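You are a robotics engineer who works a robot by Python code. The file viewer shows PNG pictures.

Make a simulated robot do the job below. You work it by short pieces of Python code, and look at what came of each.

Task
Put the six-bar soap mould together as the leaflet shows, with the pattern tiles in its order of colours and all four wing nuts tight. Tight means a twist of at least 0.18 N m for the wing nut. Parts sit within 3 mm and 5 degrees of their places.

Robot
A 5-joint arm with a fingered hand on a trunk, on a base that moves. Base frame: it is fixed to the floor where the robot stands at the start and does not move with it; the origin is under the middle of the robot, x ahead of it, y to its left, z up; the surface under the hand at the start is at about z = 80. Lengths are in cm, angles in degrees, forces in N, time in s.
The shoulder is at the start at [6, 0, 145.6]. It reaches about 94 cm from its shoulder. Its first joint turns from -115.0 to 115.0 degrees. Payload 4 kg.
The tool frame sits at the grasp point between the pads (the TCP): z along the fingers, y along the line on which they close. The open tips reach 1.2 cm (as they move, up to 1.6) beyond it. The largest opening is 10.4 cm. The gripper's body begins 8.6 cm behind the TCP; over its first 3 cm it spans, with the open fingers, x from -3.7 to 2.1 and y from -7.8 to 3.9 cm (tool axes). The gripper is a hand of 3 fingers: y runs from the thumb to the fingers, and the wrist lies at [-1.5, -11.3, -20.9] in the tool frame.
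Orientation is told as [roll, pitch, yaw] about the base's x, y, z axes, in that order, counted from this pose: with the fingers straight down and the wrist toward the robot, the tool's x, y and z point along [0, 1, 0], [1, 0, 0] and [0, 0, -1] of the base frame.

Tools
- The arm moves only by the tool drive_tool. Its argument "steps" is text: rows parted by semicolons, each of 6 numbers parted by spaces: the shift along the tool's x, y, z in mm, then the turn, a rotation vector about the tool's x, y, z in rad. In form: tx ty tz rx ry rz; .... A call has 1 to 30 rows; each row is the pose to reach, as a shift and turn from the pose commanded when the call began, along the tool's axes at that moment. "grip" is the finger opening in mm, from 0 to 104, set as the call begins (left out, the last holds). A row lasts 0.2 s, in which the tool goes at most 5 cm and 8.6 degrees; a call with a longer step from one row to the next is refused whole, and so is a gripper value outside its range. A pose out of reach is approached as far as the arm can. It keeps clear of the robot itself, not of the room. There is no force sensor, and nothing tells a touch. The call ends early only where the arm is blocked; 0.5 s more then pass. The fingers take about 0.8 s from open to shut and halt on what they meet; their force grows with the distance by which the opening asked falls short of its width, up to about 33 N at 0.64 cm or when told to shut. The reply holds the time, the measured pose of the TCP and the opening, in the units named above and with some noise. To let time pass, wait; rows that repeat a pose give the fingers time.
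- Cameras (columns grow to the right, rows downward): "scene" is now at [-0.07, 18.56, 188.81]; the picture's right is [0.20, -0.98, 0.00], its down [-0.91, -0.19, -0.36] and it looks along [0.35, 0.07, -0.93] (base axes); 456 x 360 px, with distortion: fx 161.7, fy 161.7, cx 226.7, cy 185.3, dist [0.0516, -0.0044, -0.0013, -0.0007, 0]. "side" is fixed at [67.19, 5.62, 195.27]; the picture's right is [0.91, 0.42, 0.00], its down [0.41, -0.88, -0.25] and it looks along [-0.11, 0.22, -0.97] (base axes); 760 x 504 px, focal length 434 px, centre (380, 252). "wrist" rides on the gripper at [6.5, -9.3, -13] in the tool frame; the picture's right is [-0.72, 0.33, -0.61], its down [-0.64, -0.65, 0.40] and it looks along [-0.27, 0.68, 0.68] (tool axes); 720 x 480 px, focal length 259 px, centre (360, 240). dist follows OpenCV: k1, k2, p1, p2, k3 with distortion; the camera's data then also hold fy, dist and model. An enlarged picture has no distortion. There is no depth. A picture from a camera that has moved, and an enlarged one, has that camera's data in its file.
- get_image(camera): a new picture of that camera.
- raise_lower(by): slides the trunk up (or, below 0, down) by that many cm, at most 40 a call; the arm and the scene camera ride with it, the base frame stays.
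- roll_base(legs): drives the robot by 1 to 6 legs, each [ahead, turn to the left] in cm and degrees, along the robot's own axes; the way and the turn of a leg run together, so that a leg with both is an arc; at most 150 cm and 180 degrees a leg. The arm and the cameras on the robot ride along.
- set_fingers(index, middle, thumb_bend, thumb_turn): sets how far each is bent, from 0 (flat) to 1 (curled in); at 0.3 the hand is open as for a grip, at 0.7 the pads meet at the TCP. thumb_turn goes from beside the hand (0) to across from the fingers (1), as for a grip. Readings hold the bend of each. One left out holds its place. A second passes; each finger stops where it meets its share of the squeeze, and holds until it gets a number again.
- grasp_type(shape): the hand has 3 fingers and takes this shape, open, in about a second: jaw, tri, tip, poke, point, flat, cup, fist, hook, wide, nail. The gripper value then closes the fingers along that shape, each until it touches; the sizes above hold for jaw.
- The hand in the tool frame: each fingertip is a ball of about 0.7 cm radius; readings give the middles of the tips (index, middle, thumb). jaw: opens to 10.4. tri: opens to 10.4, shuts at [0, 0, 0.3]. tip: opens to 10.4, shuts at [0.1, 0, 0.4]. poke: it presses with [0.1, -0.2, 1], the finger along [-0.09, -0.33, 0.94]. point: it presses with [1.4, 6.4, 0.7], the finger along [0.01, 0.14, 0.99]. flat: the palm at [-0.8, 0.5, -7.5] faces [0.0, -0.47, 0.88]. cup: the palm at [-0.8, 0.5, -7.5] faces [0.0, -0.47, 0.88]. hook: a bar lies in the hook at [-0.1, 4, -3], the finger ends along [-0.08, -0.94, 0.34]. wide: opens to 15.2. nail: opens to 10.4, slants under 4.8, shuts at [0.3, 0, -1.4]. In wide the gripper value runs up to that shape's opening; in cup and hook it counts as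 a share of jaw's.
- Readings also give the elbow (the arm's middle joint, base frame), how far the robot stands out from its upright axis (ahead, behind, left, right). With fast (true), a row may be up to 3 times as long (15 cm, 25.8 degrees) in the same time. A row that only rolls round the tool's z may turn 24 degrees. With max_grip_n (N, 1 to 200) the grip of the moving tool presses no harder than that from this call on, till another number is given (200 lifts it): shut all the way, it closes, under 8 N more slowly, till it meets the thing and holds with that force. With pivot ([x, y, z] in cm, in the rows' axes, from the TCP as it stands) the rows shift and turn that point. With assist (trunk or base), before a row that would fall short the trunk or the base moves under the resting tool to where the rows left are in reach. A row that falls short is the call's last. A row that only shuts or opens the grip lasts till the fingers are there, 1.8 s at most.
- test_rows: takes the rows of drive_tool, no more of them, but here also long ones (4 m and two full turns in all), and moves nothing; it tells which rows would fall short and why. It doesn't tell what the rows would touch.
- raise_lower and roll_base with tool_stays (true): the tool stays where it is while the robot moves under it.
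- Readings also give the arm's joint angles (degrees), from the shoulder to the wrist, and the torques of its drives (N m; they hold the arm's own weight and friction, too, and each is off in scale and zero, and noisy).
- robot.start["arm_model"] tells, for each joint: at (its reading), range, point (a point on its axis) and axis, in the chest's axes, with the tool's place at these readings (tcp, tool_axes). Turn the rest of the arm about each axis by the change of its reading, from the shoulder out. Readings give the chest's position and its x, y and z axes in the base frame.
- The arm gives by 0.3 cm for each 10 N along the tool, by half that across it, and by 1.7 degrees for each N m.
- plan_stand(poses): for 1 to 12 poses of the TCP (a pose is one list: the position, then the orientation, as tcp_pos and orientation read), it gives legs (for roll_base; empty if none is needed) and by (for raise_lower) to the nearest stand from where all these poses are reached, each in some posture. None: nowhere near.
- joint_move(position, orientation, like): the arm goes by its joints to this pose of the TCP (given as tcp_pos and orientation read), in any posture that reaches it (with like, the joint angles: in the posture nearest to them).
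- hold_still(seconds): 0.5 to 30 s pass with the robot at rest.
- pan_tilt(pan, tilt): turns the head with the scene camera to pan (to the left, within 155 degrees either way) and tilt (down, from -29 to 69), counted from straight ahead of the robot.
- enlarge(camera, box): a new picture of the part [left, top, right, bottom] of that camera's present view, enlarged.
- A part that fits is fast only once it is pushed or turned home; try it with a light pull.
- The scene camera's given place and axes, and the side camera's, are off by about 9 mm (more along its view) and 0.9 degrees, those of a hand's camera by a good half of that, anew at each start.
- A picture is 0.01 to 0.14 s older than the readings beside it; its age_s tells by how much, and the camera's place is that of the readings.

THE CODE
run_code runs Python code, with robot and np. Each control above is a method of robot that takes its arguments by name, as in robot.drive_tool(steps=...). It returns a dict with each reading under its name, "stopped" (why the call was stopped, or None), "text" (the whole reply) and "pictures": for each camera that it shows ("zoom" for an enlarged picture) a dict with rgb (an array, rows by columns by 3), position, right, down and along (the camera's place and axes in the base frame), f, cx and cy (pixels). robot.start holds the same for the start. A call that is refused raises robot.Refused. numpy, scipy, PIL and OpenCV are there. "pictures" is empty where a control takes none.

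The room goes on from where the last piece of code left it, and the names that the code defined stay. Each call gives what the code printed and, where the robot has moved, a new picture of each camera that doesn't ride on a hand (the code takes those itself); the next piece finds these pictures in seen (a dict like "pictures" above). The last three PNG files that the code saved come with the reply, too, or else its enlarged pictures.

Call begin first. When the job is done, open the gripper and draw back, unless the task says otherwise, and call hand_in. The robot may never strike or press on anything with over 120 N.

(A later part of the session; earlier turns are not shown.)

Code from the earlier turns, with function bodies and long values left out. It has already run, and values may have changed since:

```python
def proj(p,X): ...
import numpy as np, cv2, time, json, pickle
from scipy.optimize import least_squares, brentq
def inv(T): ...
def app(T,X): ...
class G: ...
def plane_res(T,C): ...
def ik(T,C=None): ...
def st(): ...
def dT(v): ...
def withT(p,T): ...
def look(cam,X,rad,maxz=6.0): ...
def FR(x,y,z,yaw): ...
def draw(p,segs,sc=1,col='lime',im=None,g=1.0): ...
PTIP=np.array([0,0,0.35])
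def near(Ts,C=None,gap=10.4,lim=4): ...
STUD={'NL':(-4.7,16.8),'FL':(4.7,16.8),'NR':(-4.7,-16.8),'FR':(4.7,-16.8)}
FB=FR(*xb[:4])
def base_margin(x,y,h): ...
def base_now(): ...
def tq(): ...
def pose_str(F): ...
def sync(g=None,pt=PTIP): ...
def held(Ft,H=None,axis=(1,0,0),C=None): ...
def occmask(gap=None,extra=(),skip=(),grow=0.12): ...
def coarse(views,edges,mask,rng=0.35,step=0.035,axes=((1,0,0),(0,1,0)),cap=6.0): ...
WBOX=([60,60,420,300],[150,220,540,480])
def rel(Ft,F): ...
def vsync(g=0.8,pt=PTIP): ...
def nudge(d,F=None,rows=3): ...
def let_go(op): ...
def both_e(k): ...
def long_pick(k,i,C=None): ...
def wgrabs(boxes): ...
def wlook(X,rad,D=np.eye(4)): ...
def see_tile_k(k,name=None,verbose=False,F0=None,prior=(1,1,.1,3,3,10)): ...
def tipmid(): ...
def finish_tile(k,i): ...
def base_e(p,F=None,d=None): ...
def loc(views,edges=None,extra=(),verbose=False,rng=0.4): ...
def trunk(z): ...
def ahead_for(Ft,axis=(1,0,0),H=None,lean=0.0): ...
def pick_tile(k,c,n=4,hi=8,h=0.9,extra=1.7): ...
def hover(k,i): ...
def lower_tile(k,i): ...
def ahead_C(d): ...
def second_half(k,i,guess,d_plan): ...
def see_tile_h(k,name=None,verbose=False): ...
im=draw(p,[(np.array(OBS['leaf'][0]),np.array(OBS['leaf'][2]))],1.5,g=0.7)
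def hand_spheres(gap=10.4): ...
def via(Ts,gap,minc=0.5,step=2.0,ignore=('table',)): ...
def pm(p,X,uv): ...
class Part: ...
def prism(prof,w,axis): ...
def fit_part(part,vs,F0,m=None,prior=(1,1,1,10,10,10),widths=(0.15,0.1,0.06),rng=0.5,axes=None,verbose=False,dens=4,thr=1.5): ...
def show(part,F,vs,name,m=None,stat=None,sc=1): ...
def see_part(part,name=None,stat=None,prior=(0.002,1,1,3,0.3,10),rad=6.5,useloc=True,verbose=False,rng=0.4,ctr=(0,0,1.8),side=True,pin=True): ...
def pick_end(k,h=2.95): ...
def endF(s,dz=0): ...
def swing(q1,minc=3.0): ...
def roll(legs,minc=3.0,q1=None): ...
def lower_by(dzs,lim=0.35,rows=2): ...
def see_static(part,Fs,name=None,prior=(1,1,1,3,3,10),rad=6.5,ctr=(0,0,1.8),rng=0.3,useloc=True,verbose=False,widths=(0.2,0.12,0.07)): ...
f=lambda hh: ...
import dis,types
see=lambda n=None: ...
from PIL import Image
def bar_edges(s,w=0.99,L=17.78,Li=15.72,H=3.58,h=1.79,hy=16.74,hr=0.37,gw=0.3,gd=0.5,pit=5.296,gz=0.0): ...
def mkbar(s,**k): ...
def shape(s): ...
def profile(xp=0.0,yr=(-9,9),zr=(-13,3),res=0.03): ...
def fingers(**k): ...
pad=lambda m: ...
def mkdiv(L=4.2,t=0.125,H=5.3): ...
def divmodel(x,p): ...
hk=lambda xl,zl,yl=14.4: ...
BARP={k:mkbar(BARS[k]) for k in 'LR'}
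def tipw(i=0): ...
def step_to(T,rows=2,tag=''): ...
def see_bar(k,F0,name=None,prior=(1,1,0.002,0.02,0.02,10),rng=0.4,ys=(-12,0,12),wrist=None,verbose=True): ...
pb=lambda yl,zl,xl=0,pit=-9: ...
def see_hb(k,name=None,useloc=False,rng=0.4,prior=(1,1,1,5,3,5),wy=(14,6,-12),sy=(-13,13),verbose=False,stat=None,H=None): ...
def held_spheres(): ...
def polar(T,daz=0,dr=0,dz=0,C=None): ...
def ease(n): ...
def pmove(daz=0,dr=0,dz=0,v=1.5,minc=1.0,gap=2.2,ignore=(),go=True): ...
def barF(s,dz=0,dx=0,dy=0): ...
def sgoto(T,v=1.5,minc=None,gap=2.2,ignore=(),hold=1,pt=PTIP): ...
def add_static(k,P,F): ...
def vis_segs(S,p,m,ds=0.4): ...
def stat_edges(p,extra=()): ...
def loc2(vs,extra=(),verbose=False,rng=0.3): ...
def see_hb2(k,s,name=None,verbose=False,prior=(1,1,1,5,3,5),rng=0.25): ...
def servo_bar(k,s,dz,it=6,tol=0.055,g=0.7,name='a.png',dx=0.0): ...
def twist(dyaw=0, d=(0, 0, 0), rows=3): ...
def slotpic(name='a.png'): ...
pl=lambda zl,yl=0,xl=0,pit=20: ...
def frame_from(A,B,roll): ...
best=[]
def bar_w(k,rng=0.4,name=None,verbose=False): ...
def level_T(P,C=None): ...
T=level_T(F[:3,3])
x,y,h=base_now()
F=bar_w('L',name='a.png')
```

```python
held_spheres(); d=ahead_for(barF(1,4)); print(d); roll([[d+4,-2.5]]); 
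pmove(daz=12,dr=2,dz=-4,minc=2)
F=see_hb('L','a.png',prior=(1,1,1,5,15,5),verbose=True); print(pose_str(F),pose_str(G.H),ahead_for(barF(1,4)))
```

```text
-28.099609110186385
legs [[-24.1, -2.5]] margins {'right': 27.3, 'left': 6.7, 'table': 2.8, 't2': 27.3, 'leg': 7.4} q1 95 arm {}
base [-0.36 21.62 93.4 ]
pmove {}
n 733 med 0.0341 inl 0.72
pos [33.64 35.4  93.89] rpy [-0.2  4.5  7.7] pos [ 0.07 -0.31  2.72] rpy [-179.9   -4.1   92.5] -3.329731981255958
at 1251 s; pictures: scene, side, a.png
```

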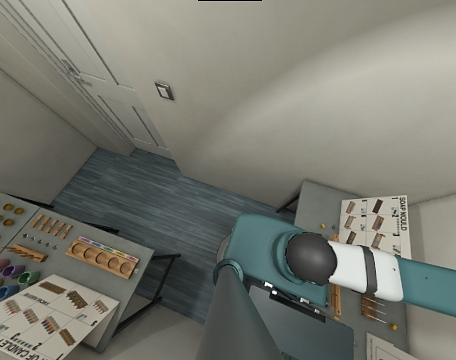

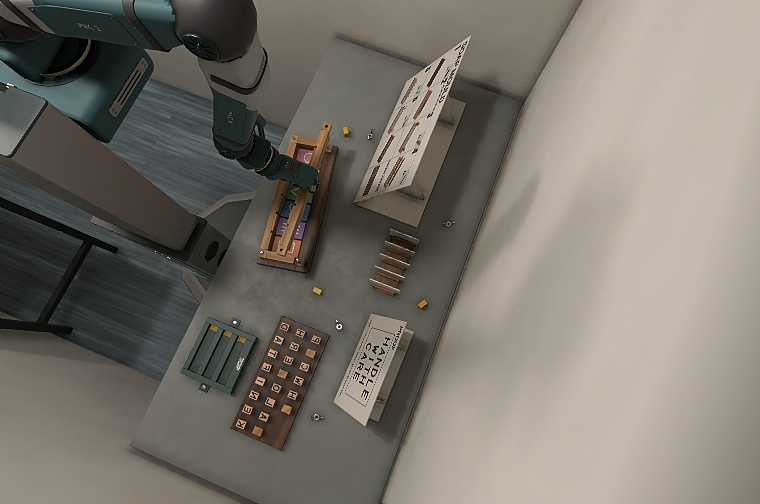

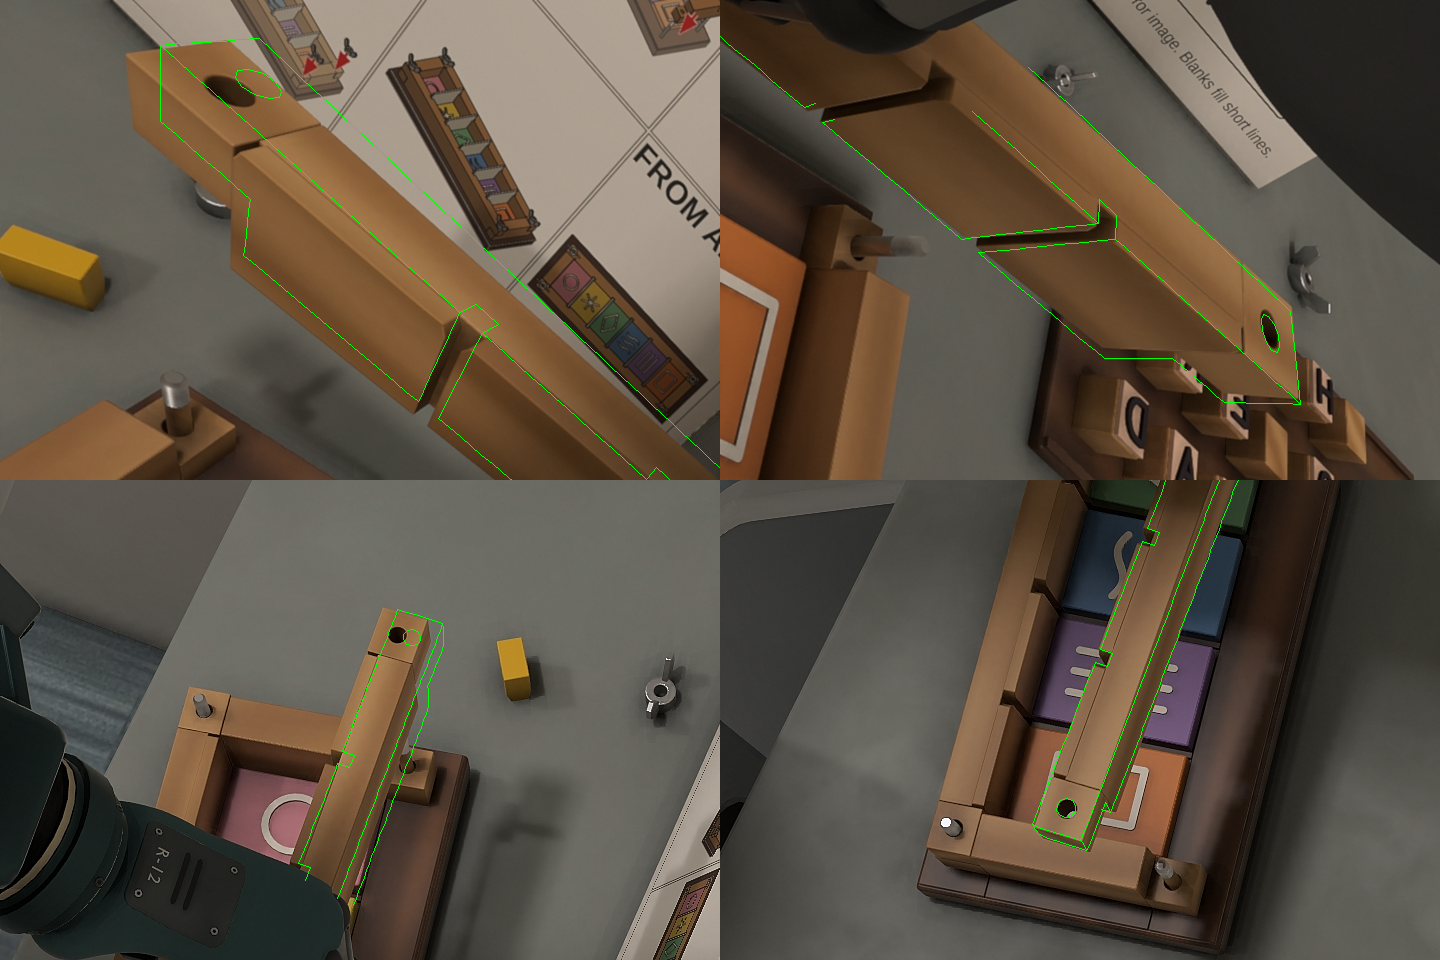

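```python
import cv2
from scipy.ndimage import map_coordinates
def gradimg(p,sig):
    key=('g',sig)
    if key not in p:
        im=np.log(p['rgb'].astype(np.float32)+12)*40; im=cv2.GaussianBlur(im,(0,0),sig)
        p[key]=(cv2.Sobel(im,cv2.CV_32F,1,0,ksize=3)/8*sig,cv2.Sobel(im,cv2.CV_32F,0,1,ksize=3)/8*sig)
    return p[key]
def samples(S,ds=0.25):
    A=[];B=[]
    for a,b in S:
        a,b=np.array(a),np.array(b); L=np.linalg.norm(b-a); n=max(1,int(L/ds)); t=(np.arange(n)+0.5)/n; M=a+np.outer(t,b-a); A.append(M); B.append(M+(b-a)/L*0.05)
    return (np.vstack(A),np.vstack(B)) if A else (np.zeros((0,3)),)*2
def escore(p,A,B,sig=2.0,cap=2.0):
    gx,gy=gradimg(p,sig); u=proj(p,A); d=proj(p,B)-u; d/=np.linalg.norm(d,axis=1)[:,None]+1e-9; h,w=gx.shape[:2]
    i=np.round(u).astype(int); ok=(i[:,0]>=0)&(i[:,0]<w)&(i[:,1]>=0)&(i[:,1]<h); i=i[ok]; d=d[ok]
    if len(i)==0: return 0,0
    g=np.linalg.norm(gx[i[:,1],i[:,0]]*(-d[:,1:2])+gy[i[:,1],i[:,0]]*d[:,0:1],axis=1)
    return np.minimum(g,cap).sum(),len(i)
def gsearch(P,vs,F0,m,ctr,rngs,n=1500,seed=0,rounds=(1,0.4,0.15),sigs=(3.0,2.0,1.5)):
    rs=np.random.RandomState(seed); smp=[tuple(app(inv(F0),q) for q in samples(P.vis(F0,p,m))) for p in vs]; Cc=FR(*ctr,0)
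    def sc(x,sig):
        F=F0@Cc@dT(x)@inv(Cc); r=[escore(p,app(F,A),app(F,B),sig) for p,(A,B) in zip(vs,smp) if len(A)]
        return sum(a for a,b in r)/max(1,sum(len(A) for A,B in smp)) 
    top=[np.zeros(6)]
    for k,sig in zip(rounds,sigs):
        X=top+[top[j%len(top)]+rs.uniform(-1,1,6)*np.array(rngs)*k for j in range(n)]
        s=np.array([sc(x,sig) for x in X]); o=np.argsort(-s); top=[X[j] for j in o[:8]]
    G.score=s[o[0]]; return F0@Cc@dT(top[0])@inv(Cc)
import time
t=time.time(); P=BARP['L']; vs=G.ws+G.ss; m=occmask(); F0=G.Tp@G.H
F=gsearch(P,vs,F0,m,(0,0,2.4),(0.3,0.3,0.2,2.5,4,3),n=700); print(time.time()-t,G.score,pose_str(F))
F=fit_part(P,vs,F,m,prior=(1,1,1,5,15,5),rng=0.1,widths=(0.15,0.1,0.06),verbose=True); G.H=inv(G.Tp)@F; print(pose_str(F),pose_str(G.H),ahead_for(barF(1,4)))
im=lambda p: np.array(draw(p,P.vis(F,p,m)))[:480,:720]
Image.fromarray(np.vstack([np.hstack([im(vs[0]),im(vs[2])]),np.hstack([im(vs[4]),im(vs[3])])])).save('a.png')
```

```text
6.404037952423096 0.7931524716470847 pos [33.56 35.41 93.93] rpy [-0.1  0.2  9. ]
Traceback (most recent call last):
  File "code161", line 33, in <module>
    F=fit_part(P,vs,F,m,prior=(1,1,1,5,15,5),rng=0.1,widths=(0.15,0.1,0.06),verbose=True); G.H=inv(G.Tp)@F; print(pose_str(F),pose_str(G.H),ahead_for(barF(1,4)))
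TypeError: samples() takes from 1 to 2 positional arguments but 3 were given
at 1251 s; pictures: none, as the robot has not moved
```

```python
samp_seg=samples
import gc
old=[o for o in gc.get_objects() if isinstance(o,types.FunctionType) and o.__name__=='samples' and o is not samp_seg]; print(old)
def codes(c):
    yield c
    for k in c.co_consts:
        if hasattr(k,'co_code'): yield from codes(k)
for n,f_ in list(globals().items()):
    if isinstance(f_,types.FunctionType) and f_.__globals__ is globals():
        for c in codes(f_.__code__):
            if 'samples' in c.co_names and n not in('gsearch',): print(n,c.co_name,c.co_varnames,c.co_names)
def short(f): print(' '.join('%s(%s)'%(I.opname.replace('LOAD_','L').replace('STORE_','S').replace('FAST','F').replace('GLOBAL','G').replace('CONST','C').replace('BINARY_','B'),I.argrepr or (I.arg if I.arg is not None else '')) for I in dis.get_instructions(f)))
short(coarse)
for n in ('gradimg','escore','ease','polar','profile','shape','fingers','twist','level_T','frame_from','vis_segs','tipw','step_to'):
    users=[k for k,f_ in globals().items() if isinstance(f_,types.FunctionType) and f_.__globals__ is globals() and any(n in c.co_names for c in codes(f_.__code__))]
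    print(n,users)
```

```text
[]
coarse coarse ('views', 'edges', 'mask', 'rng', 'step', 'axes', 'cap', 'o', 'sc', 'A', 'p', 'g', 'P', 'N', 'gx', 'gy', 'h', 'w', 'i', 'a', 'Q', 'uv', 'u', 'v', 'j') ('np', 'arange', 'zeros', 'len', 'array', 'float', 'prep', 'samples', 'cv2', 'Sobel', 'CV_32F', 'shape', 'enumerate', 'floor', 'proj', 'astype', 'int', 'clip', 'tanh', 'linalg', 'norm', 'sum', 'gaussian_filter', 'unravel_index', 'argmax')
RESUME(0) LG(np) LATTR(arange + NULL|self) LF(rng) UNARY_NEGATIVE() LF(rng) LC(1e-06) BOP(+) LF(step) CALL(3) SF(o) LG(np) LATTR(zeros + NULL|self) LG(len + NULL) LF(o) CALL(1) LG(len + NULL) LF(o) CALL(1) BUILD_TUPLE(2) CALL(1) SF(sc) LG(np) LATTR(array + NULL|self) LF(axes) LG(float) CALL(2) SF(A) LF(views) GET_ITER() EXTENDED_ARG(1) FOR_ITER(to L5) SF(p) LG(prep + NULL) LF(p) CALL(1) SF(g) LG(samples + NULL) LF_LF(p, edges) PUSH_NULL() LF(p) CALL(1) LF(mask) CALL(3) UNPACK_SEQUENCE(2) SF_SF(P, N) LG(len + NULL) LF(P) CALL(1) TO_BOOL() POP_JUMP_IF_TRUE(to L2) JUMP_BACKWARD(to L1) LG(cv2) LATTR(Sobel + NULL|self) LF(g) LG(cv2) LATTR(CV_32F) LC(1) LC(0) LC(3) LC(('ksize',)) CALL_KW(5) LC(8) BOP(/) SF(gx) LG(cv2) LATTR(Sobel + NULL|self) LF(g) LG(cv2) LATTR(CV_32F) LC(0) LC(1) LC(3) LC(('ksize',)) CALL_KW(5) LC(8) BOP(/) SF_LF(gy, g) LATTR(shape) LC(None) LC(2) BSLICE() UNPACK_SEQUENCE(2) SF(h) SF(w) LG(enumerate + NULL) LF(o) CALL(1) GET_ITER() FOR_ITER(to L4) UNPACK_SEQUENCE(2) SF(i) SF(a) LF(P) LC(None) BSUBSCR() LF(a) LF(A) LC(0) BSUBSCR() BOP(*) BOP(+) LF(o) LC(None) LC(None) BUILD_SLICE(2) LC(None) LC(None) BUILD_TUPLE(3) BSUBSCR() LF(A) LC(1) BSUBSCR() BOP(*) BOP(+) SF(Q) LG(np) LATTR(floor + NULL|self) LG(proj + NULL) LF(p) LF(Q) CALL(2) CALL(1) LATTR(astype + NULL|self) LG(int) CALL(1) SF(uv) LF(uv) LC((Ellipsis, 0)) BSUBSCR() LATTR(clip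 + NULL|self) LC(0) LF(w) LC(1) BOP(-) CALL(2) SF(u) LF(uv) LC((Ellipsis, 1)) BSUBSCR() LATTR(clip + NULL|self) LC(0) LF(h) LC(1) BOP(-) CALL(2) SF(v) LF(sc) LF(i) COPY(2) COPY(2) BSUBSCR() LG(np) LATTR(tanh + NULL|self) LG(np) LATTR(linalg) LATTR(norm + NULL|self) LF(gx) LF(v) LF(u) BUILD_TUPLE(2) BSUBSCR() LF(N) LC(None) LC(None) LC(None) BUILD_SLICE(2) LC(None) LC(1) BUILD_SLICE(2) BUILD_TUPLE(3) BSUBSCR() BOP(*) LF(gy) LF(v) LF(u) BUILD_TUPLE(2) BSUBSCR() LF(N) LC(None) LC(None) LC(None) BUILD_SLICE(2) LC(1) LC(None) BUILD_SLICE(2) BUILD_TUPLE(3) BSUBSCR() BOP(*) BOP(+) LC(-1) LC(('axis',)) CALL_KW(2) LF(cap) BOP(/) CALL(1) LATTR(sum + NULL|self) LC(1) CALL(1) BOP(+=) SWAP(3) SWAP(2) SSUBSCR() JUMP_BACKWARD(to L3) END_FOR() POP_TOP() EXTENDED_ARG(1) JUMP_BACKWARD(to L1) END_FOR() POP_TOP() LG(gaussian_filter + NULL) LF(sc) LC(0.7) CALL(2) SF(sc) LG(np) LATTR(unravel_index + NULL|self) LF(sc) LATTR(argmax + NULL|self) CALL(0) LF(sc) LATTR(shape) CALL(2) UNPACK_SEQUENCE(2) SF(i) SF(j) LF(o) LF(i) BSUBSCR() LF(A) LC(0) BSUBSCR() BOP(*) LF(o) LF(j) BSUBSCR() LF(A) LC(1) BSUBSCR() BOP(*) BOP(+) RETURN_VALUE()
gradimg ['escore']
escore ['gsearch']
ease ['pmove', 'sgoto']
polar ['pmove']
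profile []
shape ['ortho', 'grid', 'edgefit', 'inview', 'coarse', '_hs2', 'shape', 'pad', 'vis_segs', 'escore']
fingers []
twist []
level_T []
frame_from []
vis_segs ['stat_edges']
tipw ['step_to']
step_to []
at 1251 s; pictures: none, as the robot has not moved
```

```python
def samples(p,S,mask=None):
    A,B=samp_seg(S,0.25)
    if len(A)==0: return np.zeros((0,3)),np.zeros((0,2))
    uv=proj(p,A); d=proj(p,B)-uv; d/=np.linalg.norm(d,axis=1)[:,None]+1e-9; h,w=p['rgb'].shape[:2]
    ok=((A-p['position'])@np.array(p['along'])>2)&(uv[:,0]>8)&(uv[:,0]<w-8)&(uv[:,1]>8)&(uv[:,1]<h-8)
    if mask is not None: ok&=mask(p,A,uv)
    return A[ok],np.c_[-d[:,1],d[:,0]][ok]
def gsearch(P,vs,F0,m,ctr,rngs,n=600,seed=0,rounds=(1,0.4,0.15),sigs=(3.0,2.0,1.5)):
    rs=np.random.RandomState(seed); smp=[tuple(app(inv(F0),q) if len(q) else q for q in samp_seg(P.vis(F0,p,m))) for p in vs]; Cc=FR(*ctr,0)
    def sc(x,sig):
        F=F0@Cc@dT(x)@inv(Cc); r=[escore(p,app(F,A),app(F,B),sig) for p,(A,B) in zip(vs,smp) if len(A)]
        return sum(a for a,b in r)/max(1,sum(len(A) for A,B in smp))
    top=[np.zeros(6)]
    for k,sig in zip(rounds,sigs):
        X=top+[top[j%len(top)]+rs.uniform(-1,1,6)*np.array(rngs)*k for j in range(n)]
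        s=np.array([sc(x,sig) for x in X]); o=np.argsort(-s); top=[X[j] for j in o[:8]]
    G.score=s[o[0]]; return F0@Cc@dT(top[0])@inv(Cc)
F=fit_part(P,vs,F,m,prior=(1,1,1,5,15,5),rng=0.1,widths=(0.15,0.1,0.06),verbose=True); G.H=inv(G.Tp)@F; print(pose_str(F),pose_str(G.H),ahead_for(barF(1,4)))
im=lambda p: np.array(draw(p,P.vis(F,p,m)))[:480,:720]
Image.fromarray(np.vstack([np.hstack([im(vs[0]),im(vs[2])]),np.hstack([im(vs[4]),im(vs[3])])])).save('a.png')
```

```text
n 1257 med 0.0065 inl 0.97
pos [33.52 35.33 93.93] rpy [-0.2  1.4  8.9] pos [ 0.02 -0.43  2.69] rpy [-179.9   -1.    91.3] -2.687393575247746
at 1251 s; pictures: a.png
```

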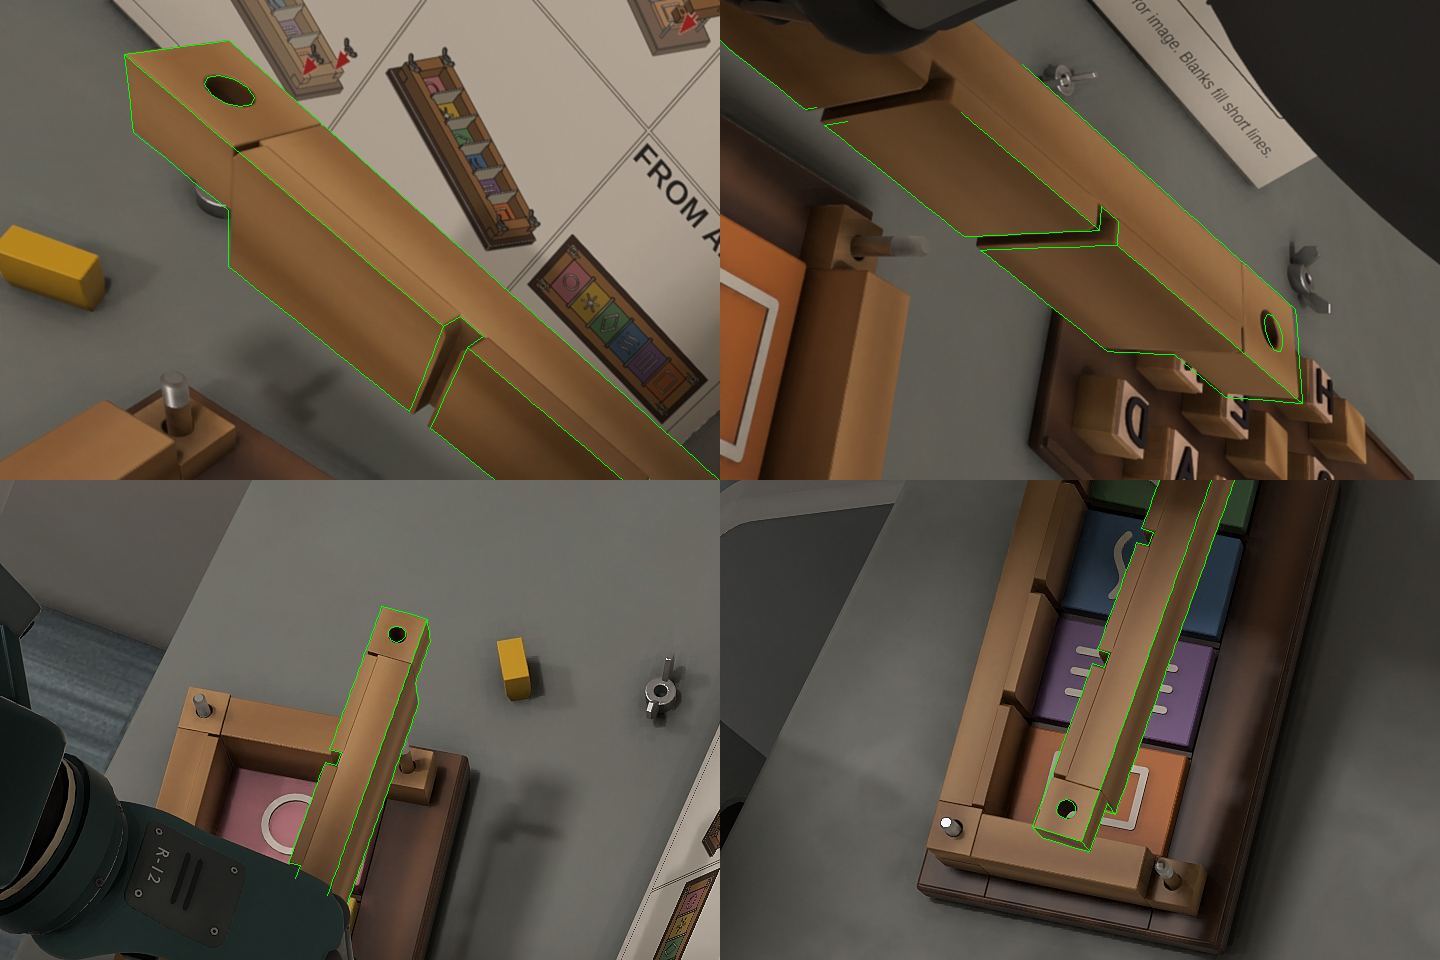

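```python
def see_hb2(k,s,name=None,verbose=False,prior=(1,1,1,5,3,5),gs=(0.15,0.15,0.12,1.2,1.5,1.5)):
    P=BARP[k]; v0=wgrabs(WBOX[:1]); F0=G.Tp@G.H; xs=4.76 if s>0 else -4.727
    zc=lambda y: (app(F0,[0,y,2.2])+app(FB,[xs,y,2.5]))/2
    vs=[wlook(zc(15.5),4.5),wlook(zc(4),7),wlook(zc(-14),4.5)]
    D=loc2(vs,P.occ(F0),verbose); S=[G.S[id(p)] for p in vs]; G.Tv=D@G.Tp; F0=D@F0; ws=[withT(p,D@G.Tcam) for p in vs]
    ss=[look('side',zc(y),6.5) for y in (-13,13)]; m=occmask()
    if gs: F0=gsearch(P,ws+ss,F0,m,(0,0,2.4),gs,n=350)
    F=fit_part(P,ws+ss,F0,m,prior=prior,rng=0.08,widths=(0.15,0.1,0.06),verbose=verbose); G.H=inv(G.Tv)@F; G.ws=ws; G.ss=ss
    if name:
        im=lambda p,S_: np.array(draw(p,S_,col='cyan',im=draw(p,P.vis(F,p,m))))[:480,:720]
        Image.fromarray(np.vstack([np.hstack([im(ws[0],S[0]),im(ws[2],S[2])]),np.hstack([im(p,stat_edges(p,P.occ(F))) for p in ss[::-1]])])).save(name)
    o={}
    for e,nm in ((1,'L'),(-1,'R')):
        c=STUD[('F' if s>0 else 'N')+nm]; o[nm]=np.round(app(inv(FB)@F,[0,e*16.74,1.79])-[c[0],c[1],1.79],2)
    print('  holes',o,'rot',rel(barF(s),F)[1],'sc %.2f'%G.score,'H',pose_str(G.H)); G.holes=o
    return F
held_spheres(); roll([[-2.7,0]]); sgoto(held(barF(1,9)),v=1.0,minc=1); sync()
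F=see_hb2('L',1,'a.png',verbose=True,gs=(0.25,0.25,0.2,2,2,3)); print(ahead_for(barF(1,4)))
```

```text
legs [[-2.7, 0.0]] margins {'right': 23.3, 'left': 32.1, 'table': 3.3, 't2': 26.4, 'leg': 22.4} q1 83 arm {'studFL': 7.0, 'studFR': 6.7}
base [-0.5  19.49 93.  ]
sgoto {}
n 321 med 0.0205 inl 0.93
n 1087 med 0.0085 inl 0.98
  holes {'L': array([ 0.45, -0.03,  9.14]), 'R': array([-0.35, -0.03,  8.94])} rot [ 0.35  0.54 -1.39] sc 0.67 H pos [ 0.02 -0.45  2.67] rpy [-179.4   -1.3   92.7]
-0.40008040949959484
at 1254 s; pictures: scene, side, a.png
```

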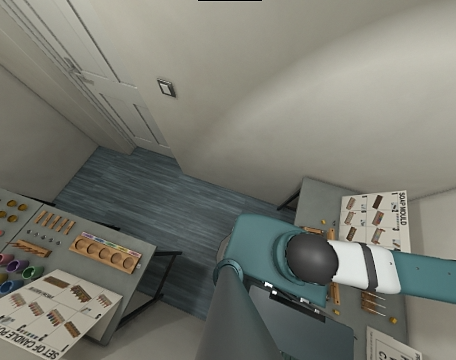

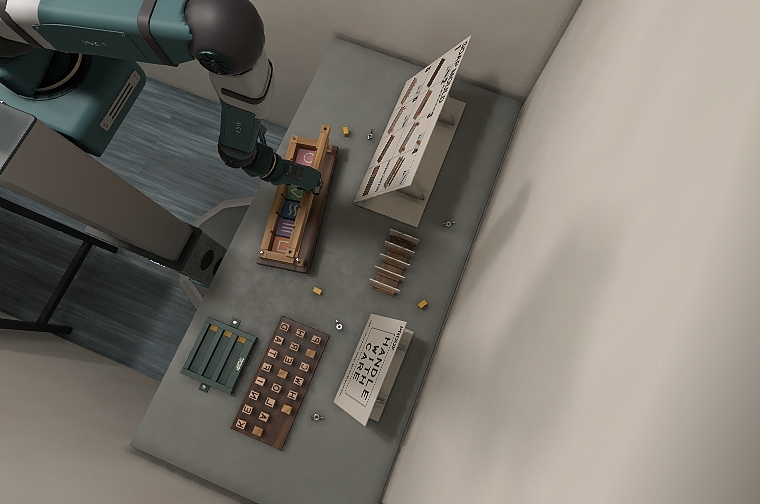

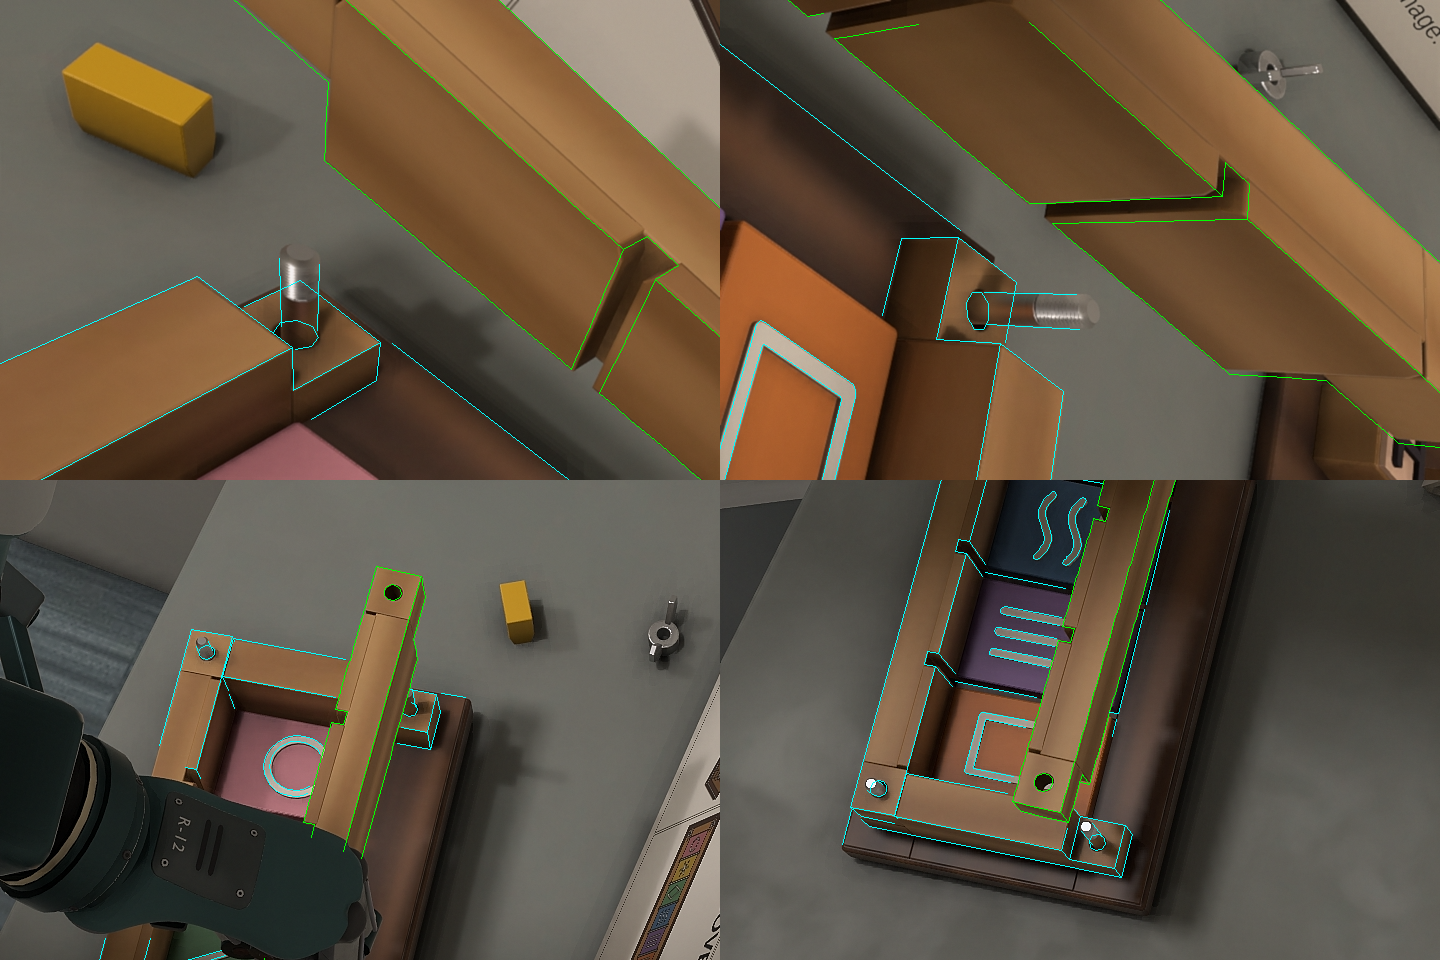

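```python
vsync(0.7); sgoto(held(barF(1,5.5)),v=0.7,hold=2); print(G.lean)
ok=servo_bar('L',1,3.75,it=5); print(ok,G.lean)
```

```text
-0.41093092776098344
  holes {'L': array([-0.01,  0.09,  5.35]), 'R': array([-0.14,  0.08,  5.43])} rot [-0.14  0.13 -0.24] sc 0.75 H pos [ 0.05 -0.45  2.69] rpy [-179.3   -1.5   92.7]
  holes {'L': array([-0.44,  0.04,  3.44]), 'R': array([0.32, 0.05, 4.01])} rot [-0.98 -0.22  1.29] sc 0.79 H pos [ 0.01 -0.42  2.73] rpy [-179.9   -1.1   91.5]
  holes {'L': array([-0.02, -0.11,  3.67]), 'R': array([ 0.08, -0.11,  3.88])} rot [-0.36 -0.16  0.14] sc 0.79 H pos [ 0.02 -0.42  2.73] rpy [-179.9   -1.1   91.4]
  holes {'L': array([-0.04, -0.02,  3.78]), 'R': array([ 0.08, -0.03,  3.86])} rot [-0.15 -0.23  0.18] sc 0.78 H pos [ 0.   -0.42  2.72] rpy [-179.8   -1.1   91.4]
  holes {'L': array([0.1 , 0.01, 3.8 ]), 'R': array([0.05, 0.  , 3.69])} rot [ 0.19  0.1  -0.11] sc 0.79 H pos [ 0.01 -0.42  2.72] rpy [-179.6   -1.    91.4]
False 0.10782362348994154
at 1262 s; pictures: scene, side, a.png
```

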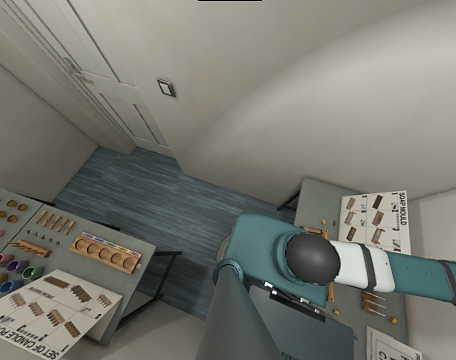

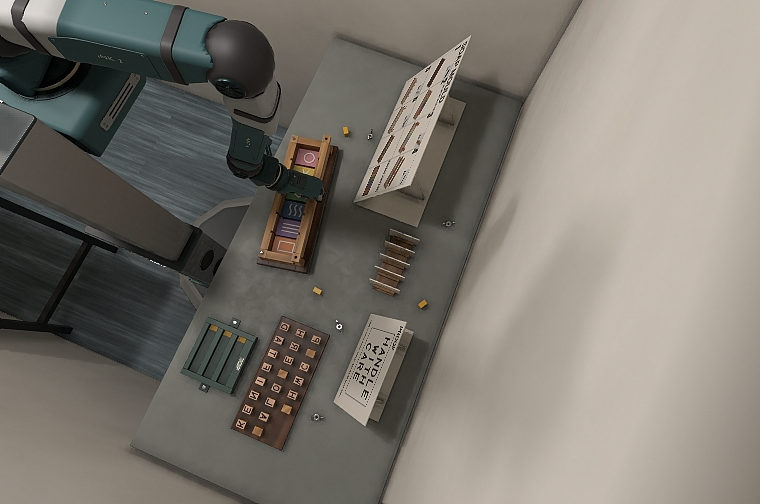

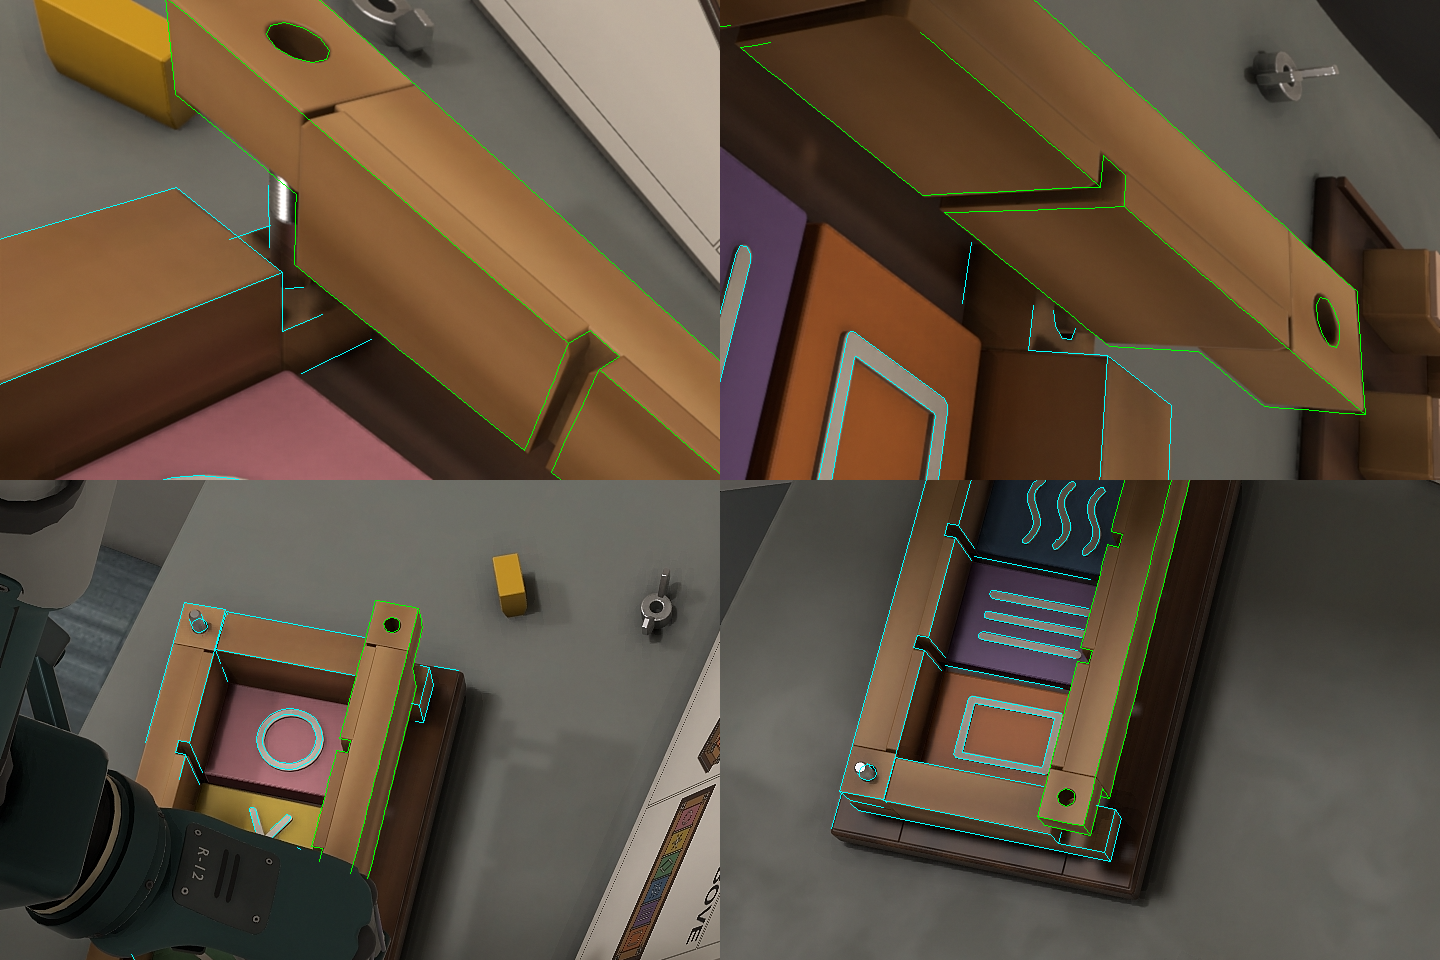

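```python
nudge([-0.05,0,-0.15],rows=2); lower_by([0.2]); F=see_hb2('L',1,'a.png'); h=G.holes
if max(np.hypot(*h['L'][:2]),np.hypot(*h['R'][:2]))<0.11:
    ok=lower_by([0.2,0.2,0.2,0.2]); F=see_hb2('L',1,'a.png')
```

```text
dz 0.2 z 88.1 cmd 88.19 tq [-0.32 -0.23 -0.32  0.01  0.05] gap 1.1
  holes {'L': array([-0.01,  0.06,  3.43]), 'R': array([-0.03,  0.06,  3.44])} rot [-0.02  0.12 -0.05] sc 0.79 H pos [ 0.01 -0.42  2.73] rpy [-179.9   -1.1   91.4]
 dz 0.2 z 87.92 cmd 87.99 tq [ 0.06  0.49  0.08 -0.12 -0.12] gap 1.17
 dz 0.2 z 87.87 cmd 87.79 tq [-0.12  0.28  0.21  0.39 -0.03] gap 1.23
contact
  holes {'L': array([0.32, 0.07, 3.16]), 'R': array([-0.49,  0.07,  3.18])} rot [-0.04 -0.02 -1.41] sc 0.79 H pos [ 0.05 -0.41  2.67] rpy [-179.9   -0.9   92.8]
at 1265 s; pictures: scene, side, a.png
```

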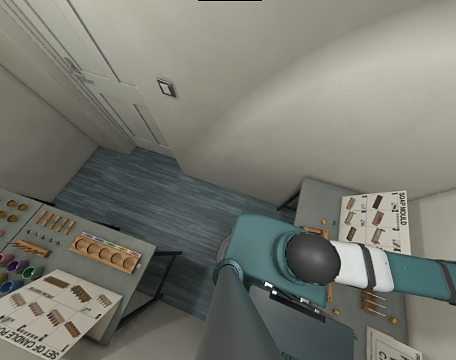

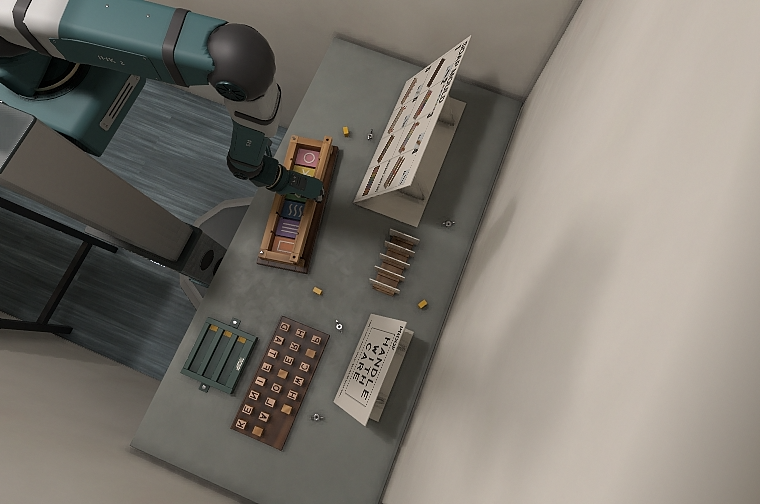

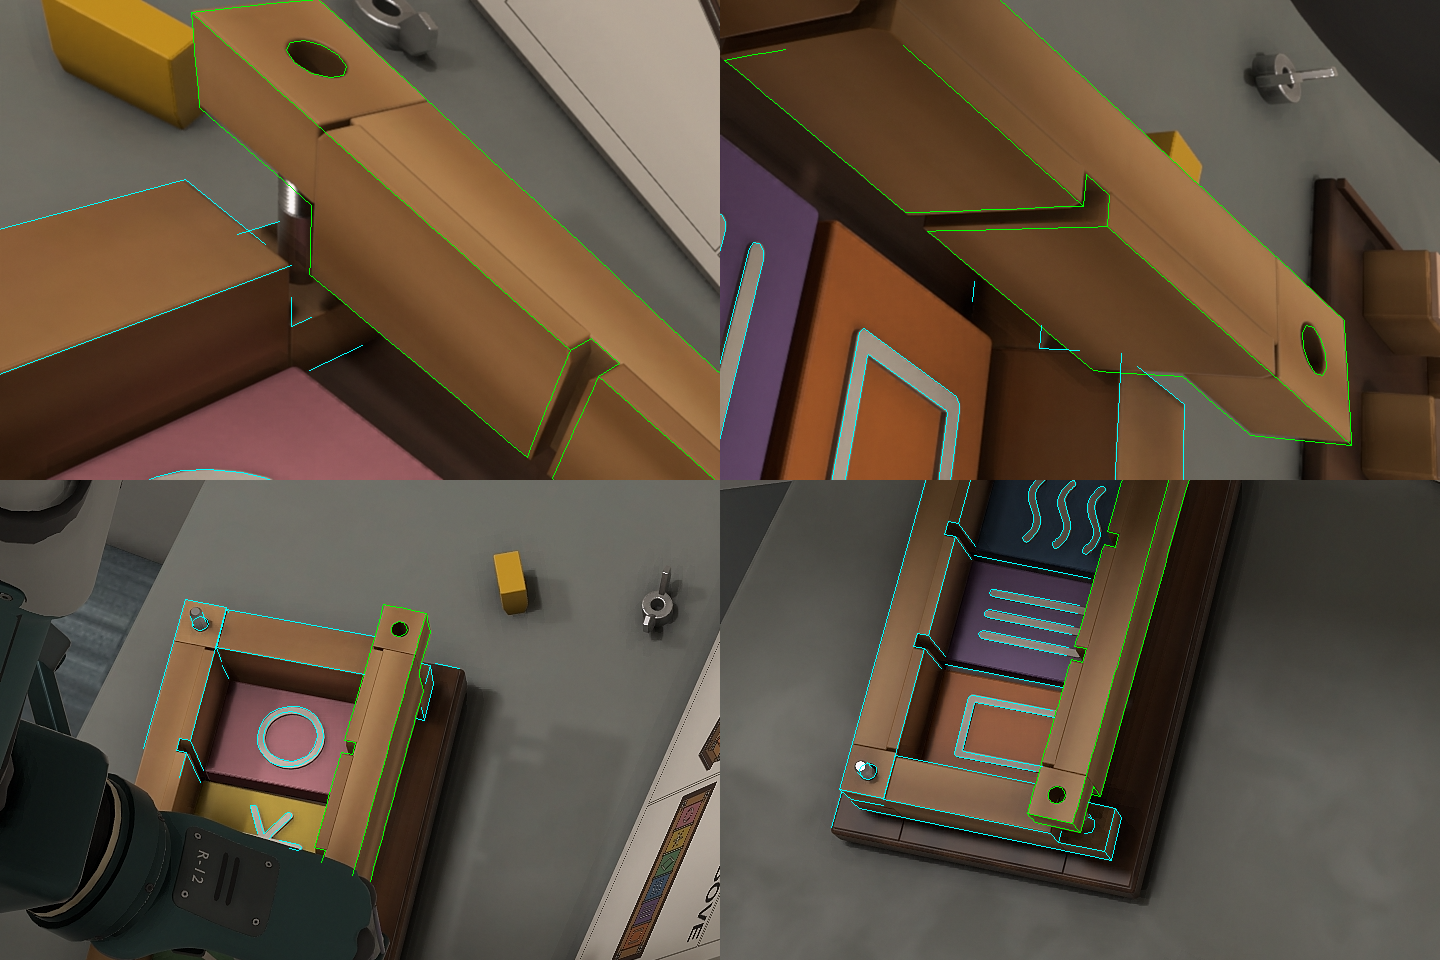

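```python
nudge([0,0,0.45]); print(tq())
ok=servo_bar('L',1,3.45,it=5,tol=0.075); print(ok,G.lean)
if ok:
    z0=(G.holes['L'][2]+G.holes['R'][2])/2; ok=lower_by([z0-2.85]); F=see_hb2('L',1,'a.png')
```

```text
[ -1.23 -12.35   0.21  -0.62   0.12]
  holes {'L': array([0.19, 0.05, 3.59]), 'R': array([-0.63,  0.05,  3.24])} rot [ 0.6   0.55 -1.42] sc 0.78 H pos [ 0.08 -0.43  2.7 ] rpy [-179.3   -1.5   92.8]
  holes {'L': array([0.09, 0.03, 3.44]), 'R': array([0.1 , 0.03, 3.67])} rot [-0.41  0.36 -0.02] sc 0.78 H pos [ 0.08 -0.44  2.69] rpy [-179.3   -1.4   92.8]
  holes {'L': array([-0.4 ,  0.09,  3.22]), 'R': array([0.37, 0.09, 3.61])} rot [-0.66  0.17  1.29] sc 0.79 H pos [ 0.04 -0.45  2.7 ] rpy [-179.6   -1.9   91.5]
  holes {'L': array([ 0.03, -0.01,  3.5 ]), 'R': array([ 0.14, -0.02,  3.48])} rot [ 0.03 -0.15  0.16] sc 0.79 H pos [ 0.04 -0.45  2.69] rpy [-179.7   -1.9   91.4]
  holes {'L': array([0.04, 0.09, 3.51]), 'R': array([-0.16,  0.08,  3.28])} rot [ 0.39 -0.08 -0.37] sc 0.79 H pos [ 0.   -0.46  2.68] rpy [-179.7   -1.8   91.4]
False 0.17881716382040885
at 1271 s; pictures: scene, side, a.png
```

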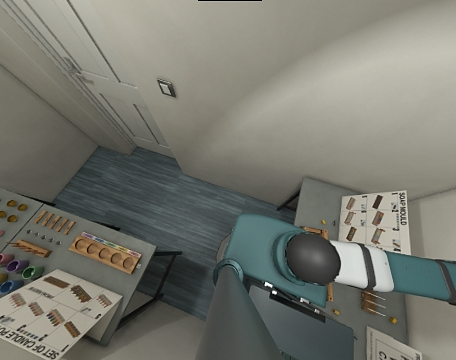

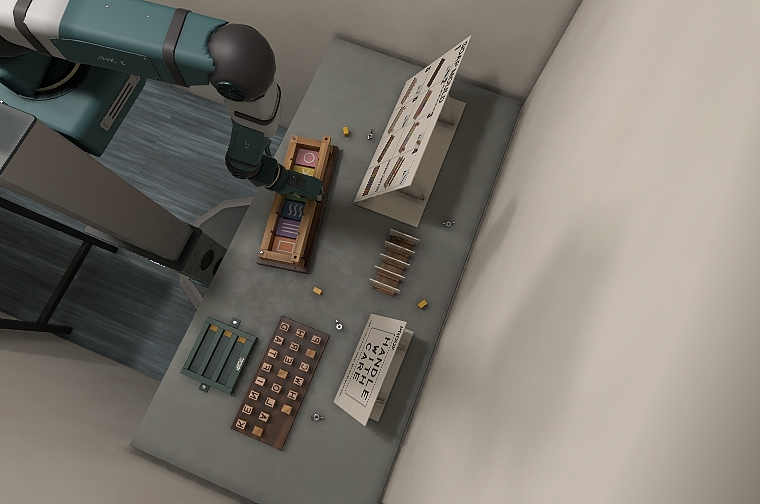

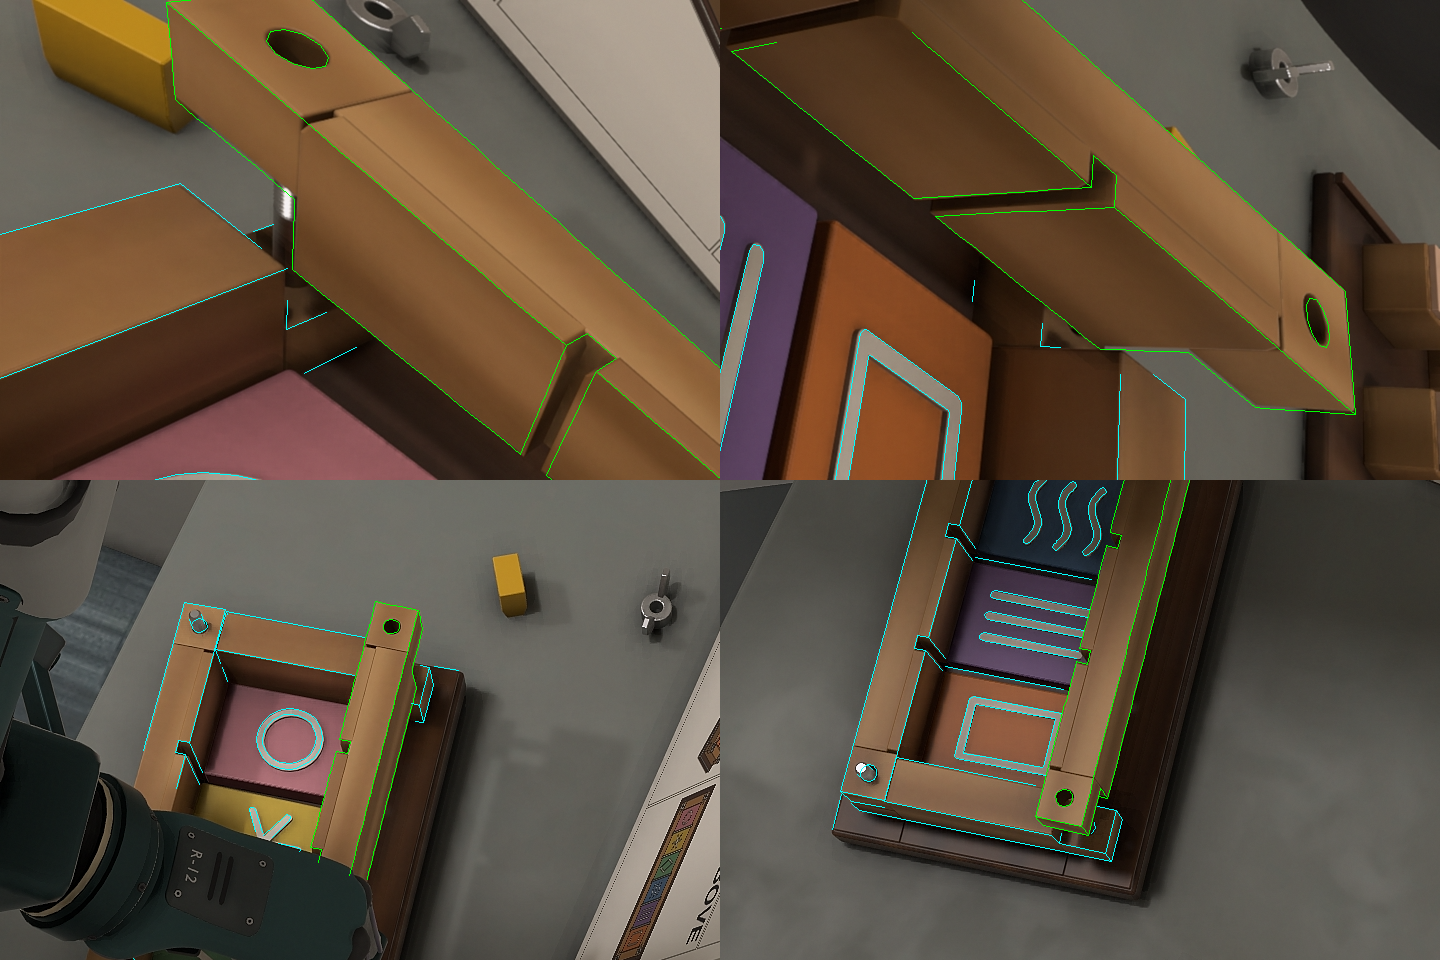

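```python
def enter_bar(k,s,tries=12,zh=3.45):
    for i in range(tries):
        h=G.holes; L,R=h['L'],h['R']; zc=(L[2]+R[2])/2
        if max(L[2],R[2])<3.02: return True
        if min(L[2],R[2])>3.2 and max(np.hypot(*L[:2]),np.hypot(*R[:2]))<0.11:
            print(' enter'); lower_by([zc-2.85])
        elif min(L[2],R[2])<3.0:   # one end is in: swing the other about it
            o=L if L[2]>R[2] else R
            if np.hypot(*o[:2])<0.12: print(' enter 2nd'); lower_by([(o[2]-2.85)*0.6])
            else: print(' swing'); twist(np.degrees((L[0]-R[0])/33.5)*0.7,(-o[0]/2,0,0.06))
        else:
            dy=np.degrees((L[0]-R[0])/33.5); dy=dy*(0.85 if abs(dy)>0.6 else 0.55)
            dz=zh-zc if abs(zh-zc)>0.08 else 0
            if min(L[2],R[2])<3.22: nudge([0,0,0.3],rows=2); dz=0
            twist(dy,(-(L[0]+R[0])/2*0.7,-(L[1]+R[1])/2*0.6,dz))
        see_hb2(k,s,'a.png')
    return False
print(enter_bar('L',1,tries=8))
```

```text
holes {'L': array([-0.11, -0.03,  3.44]), 'R': array([ 0.03, -0.04,  3.44])} rot [-0.01 -0.08  0.22] sc 0.79 H pos [ 0.03 -0.46  2.69] rpy [-179.7   -1.9   91.4]
  holes {'L': array([ 0.01, -0.02,  3.48]), 'R': array([ 0.14, -0.03,  3.47])} rot [ 0.02 -0.1   0.2 ] sc 0.79 H pos [ 0.03 -0.46  2.69] rpy [-179.7   -1.9   91.4]
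  holes {'L': array([0.55, 0.17, 3.67]), 'R': array([-0.54,  0.18,  3.21])} rot [ 0.78 -0.56 -1.91] sc 0.78 H pos [ 0.21 -0.43  2.71] rpy [-179.3   -1.4   92.9]
  holes {'L': array([ 0.05, -0.1 ,  3.65]), 'R': array([-0.01, -0.11,  3.75])} rot [-0.16 -0.58 -0.12] sc 0.78 H pos [ 0.08 -0.43  2.72] rpy [-179.    -1.3   92.8]
  holes {'L': array([-0.5 ,  0.02,  3.18]), 'R': array([0.56, 0.03, 3.64])} rot [-0.79 -0.8   1.8 ] sc 0.79 H pos [ 0.05 -0.43  2.73] rpy [-179.7   -1.    90.9]
  holes {'L': array([-0.12, -0.06,  3.77]), 'R': array([ 0.17, -0.07,  3.68])} rot [ 0.14 -0.81  0.47] sc 0.79 H pos [ 0.05 -0.43  2.73] rpy [-179.5   -1.    91. ]
  holes {'L': array([-0.12, -0.02,  3.63]), 'R': array([ 0.  , -0.03,  3.4 ])} rot [ 0.39 -0.82  0.18] sc 0.79 H pos [-0.03 -0.41  2.74] rpy [-179.7   -0.8   90.7]
  holes {'L': array([0.04, 0.06, 3.59]), 'R': array([0.07, 0.06, 3.31])} rot [ 0.48 -0.63  0.02] sc 0.79 H pos [ 0.05 -0.42  2.73] rpy [-179.6   -0.9   90.9]
False
at 1278 s; pictures: scene, side, a.png
```

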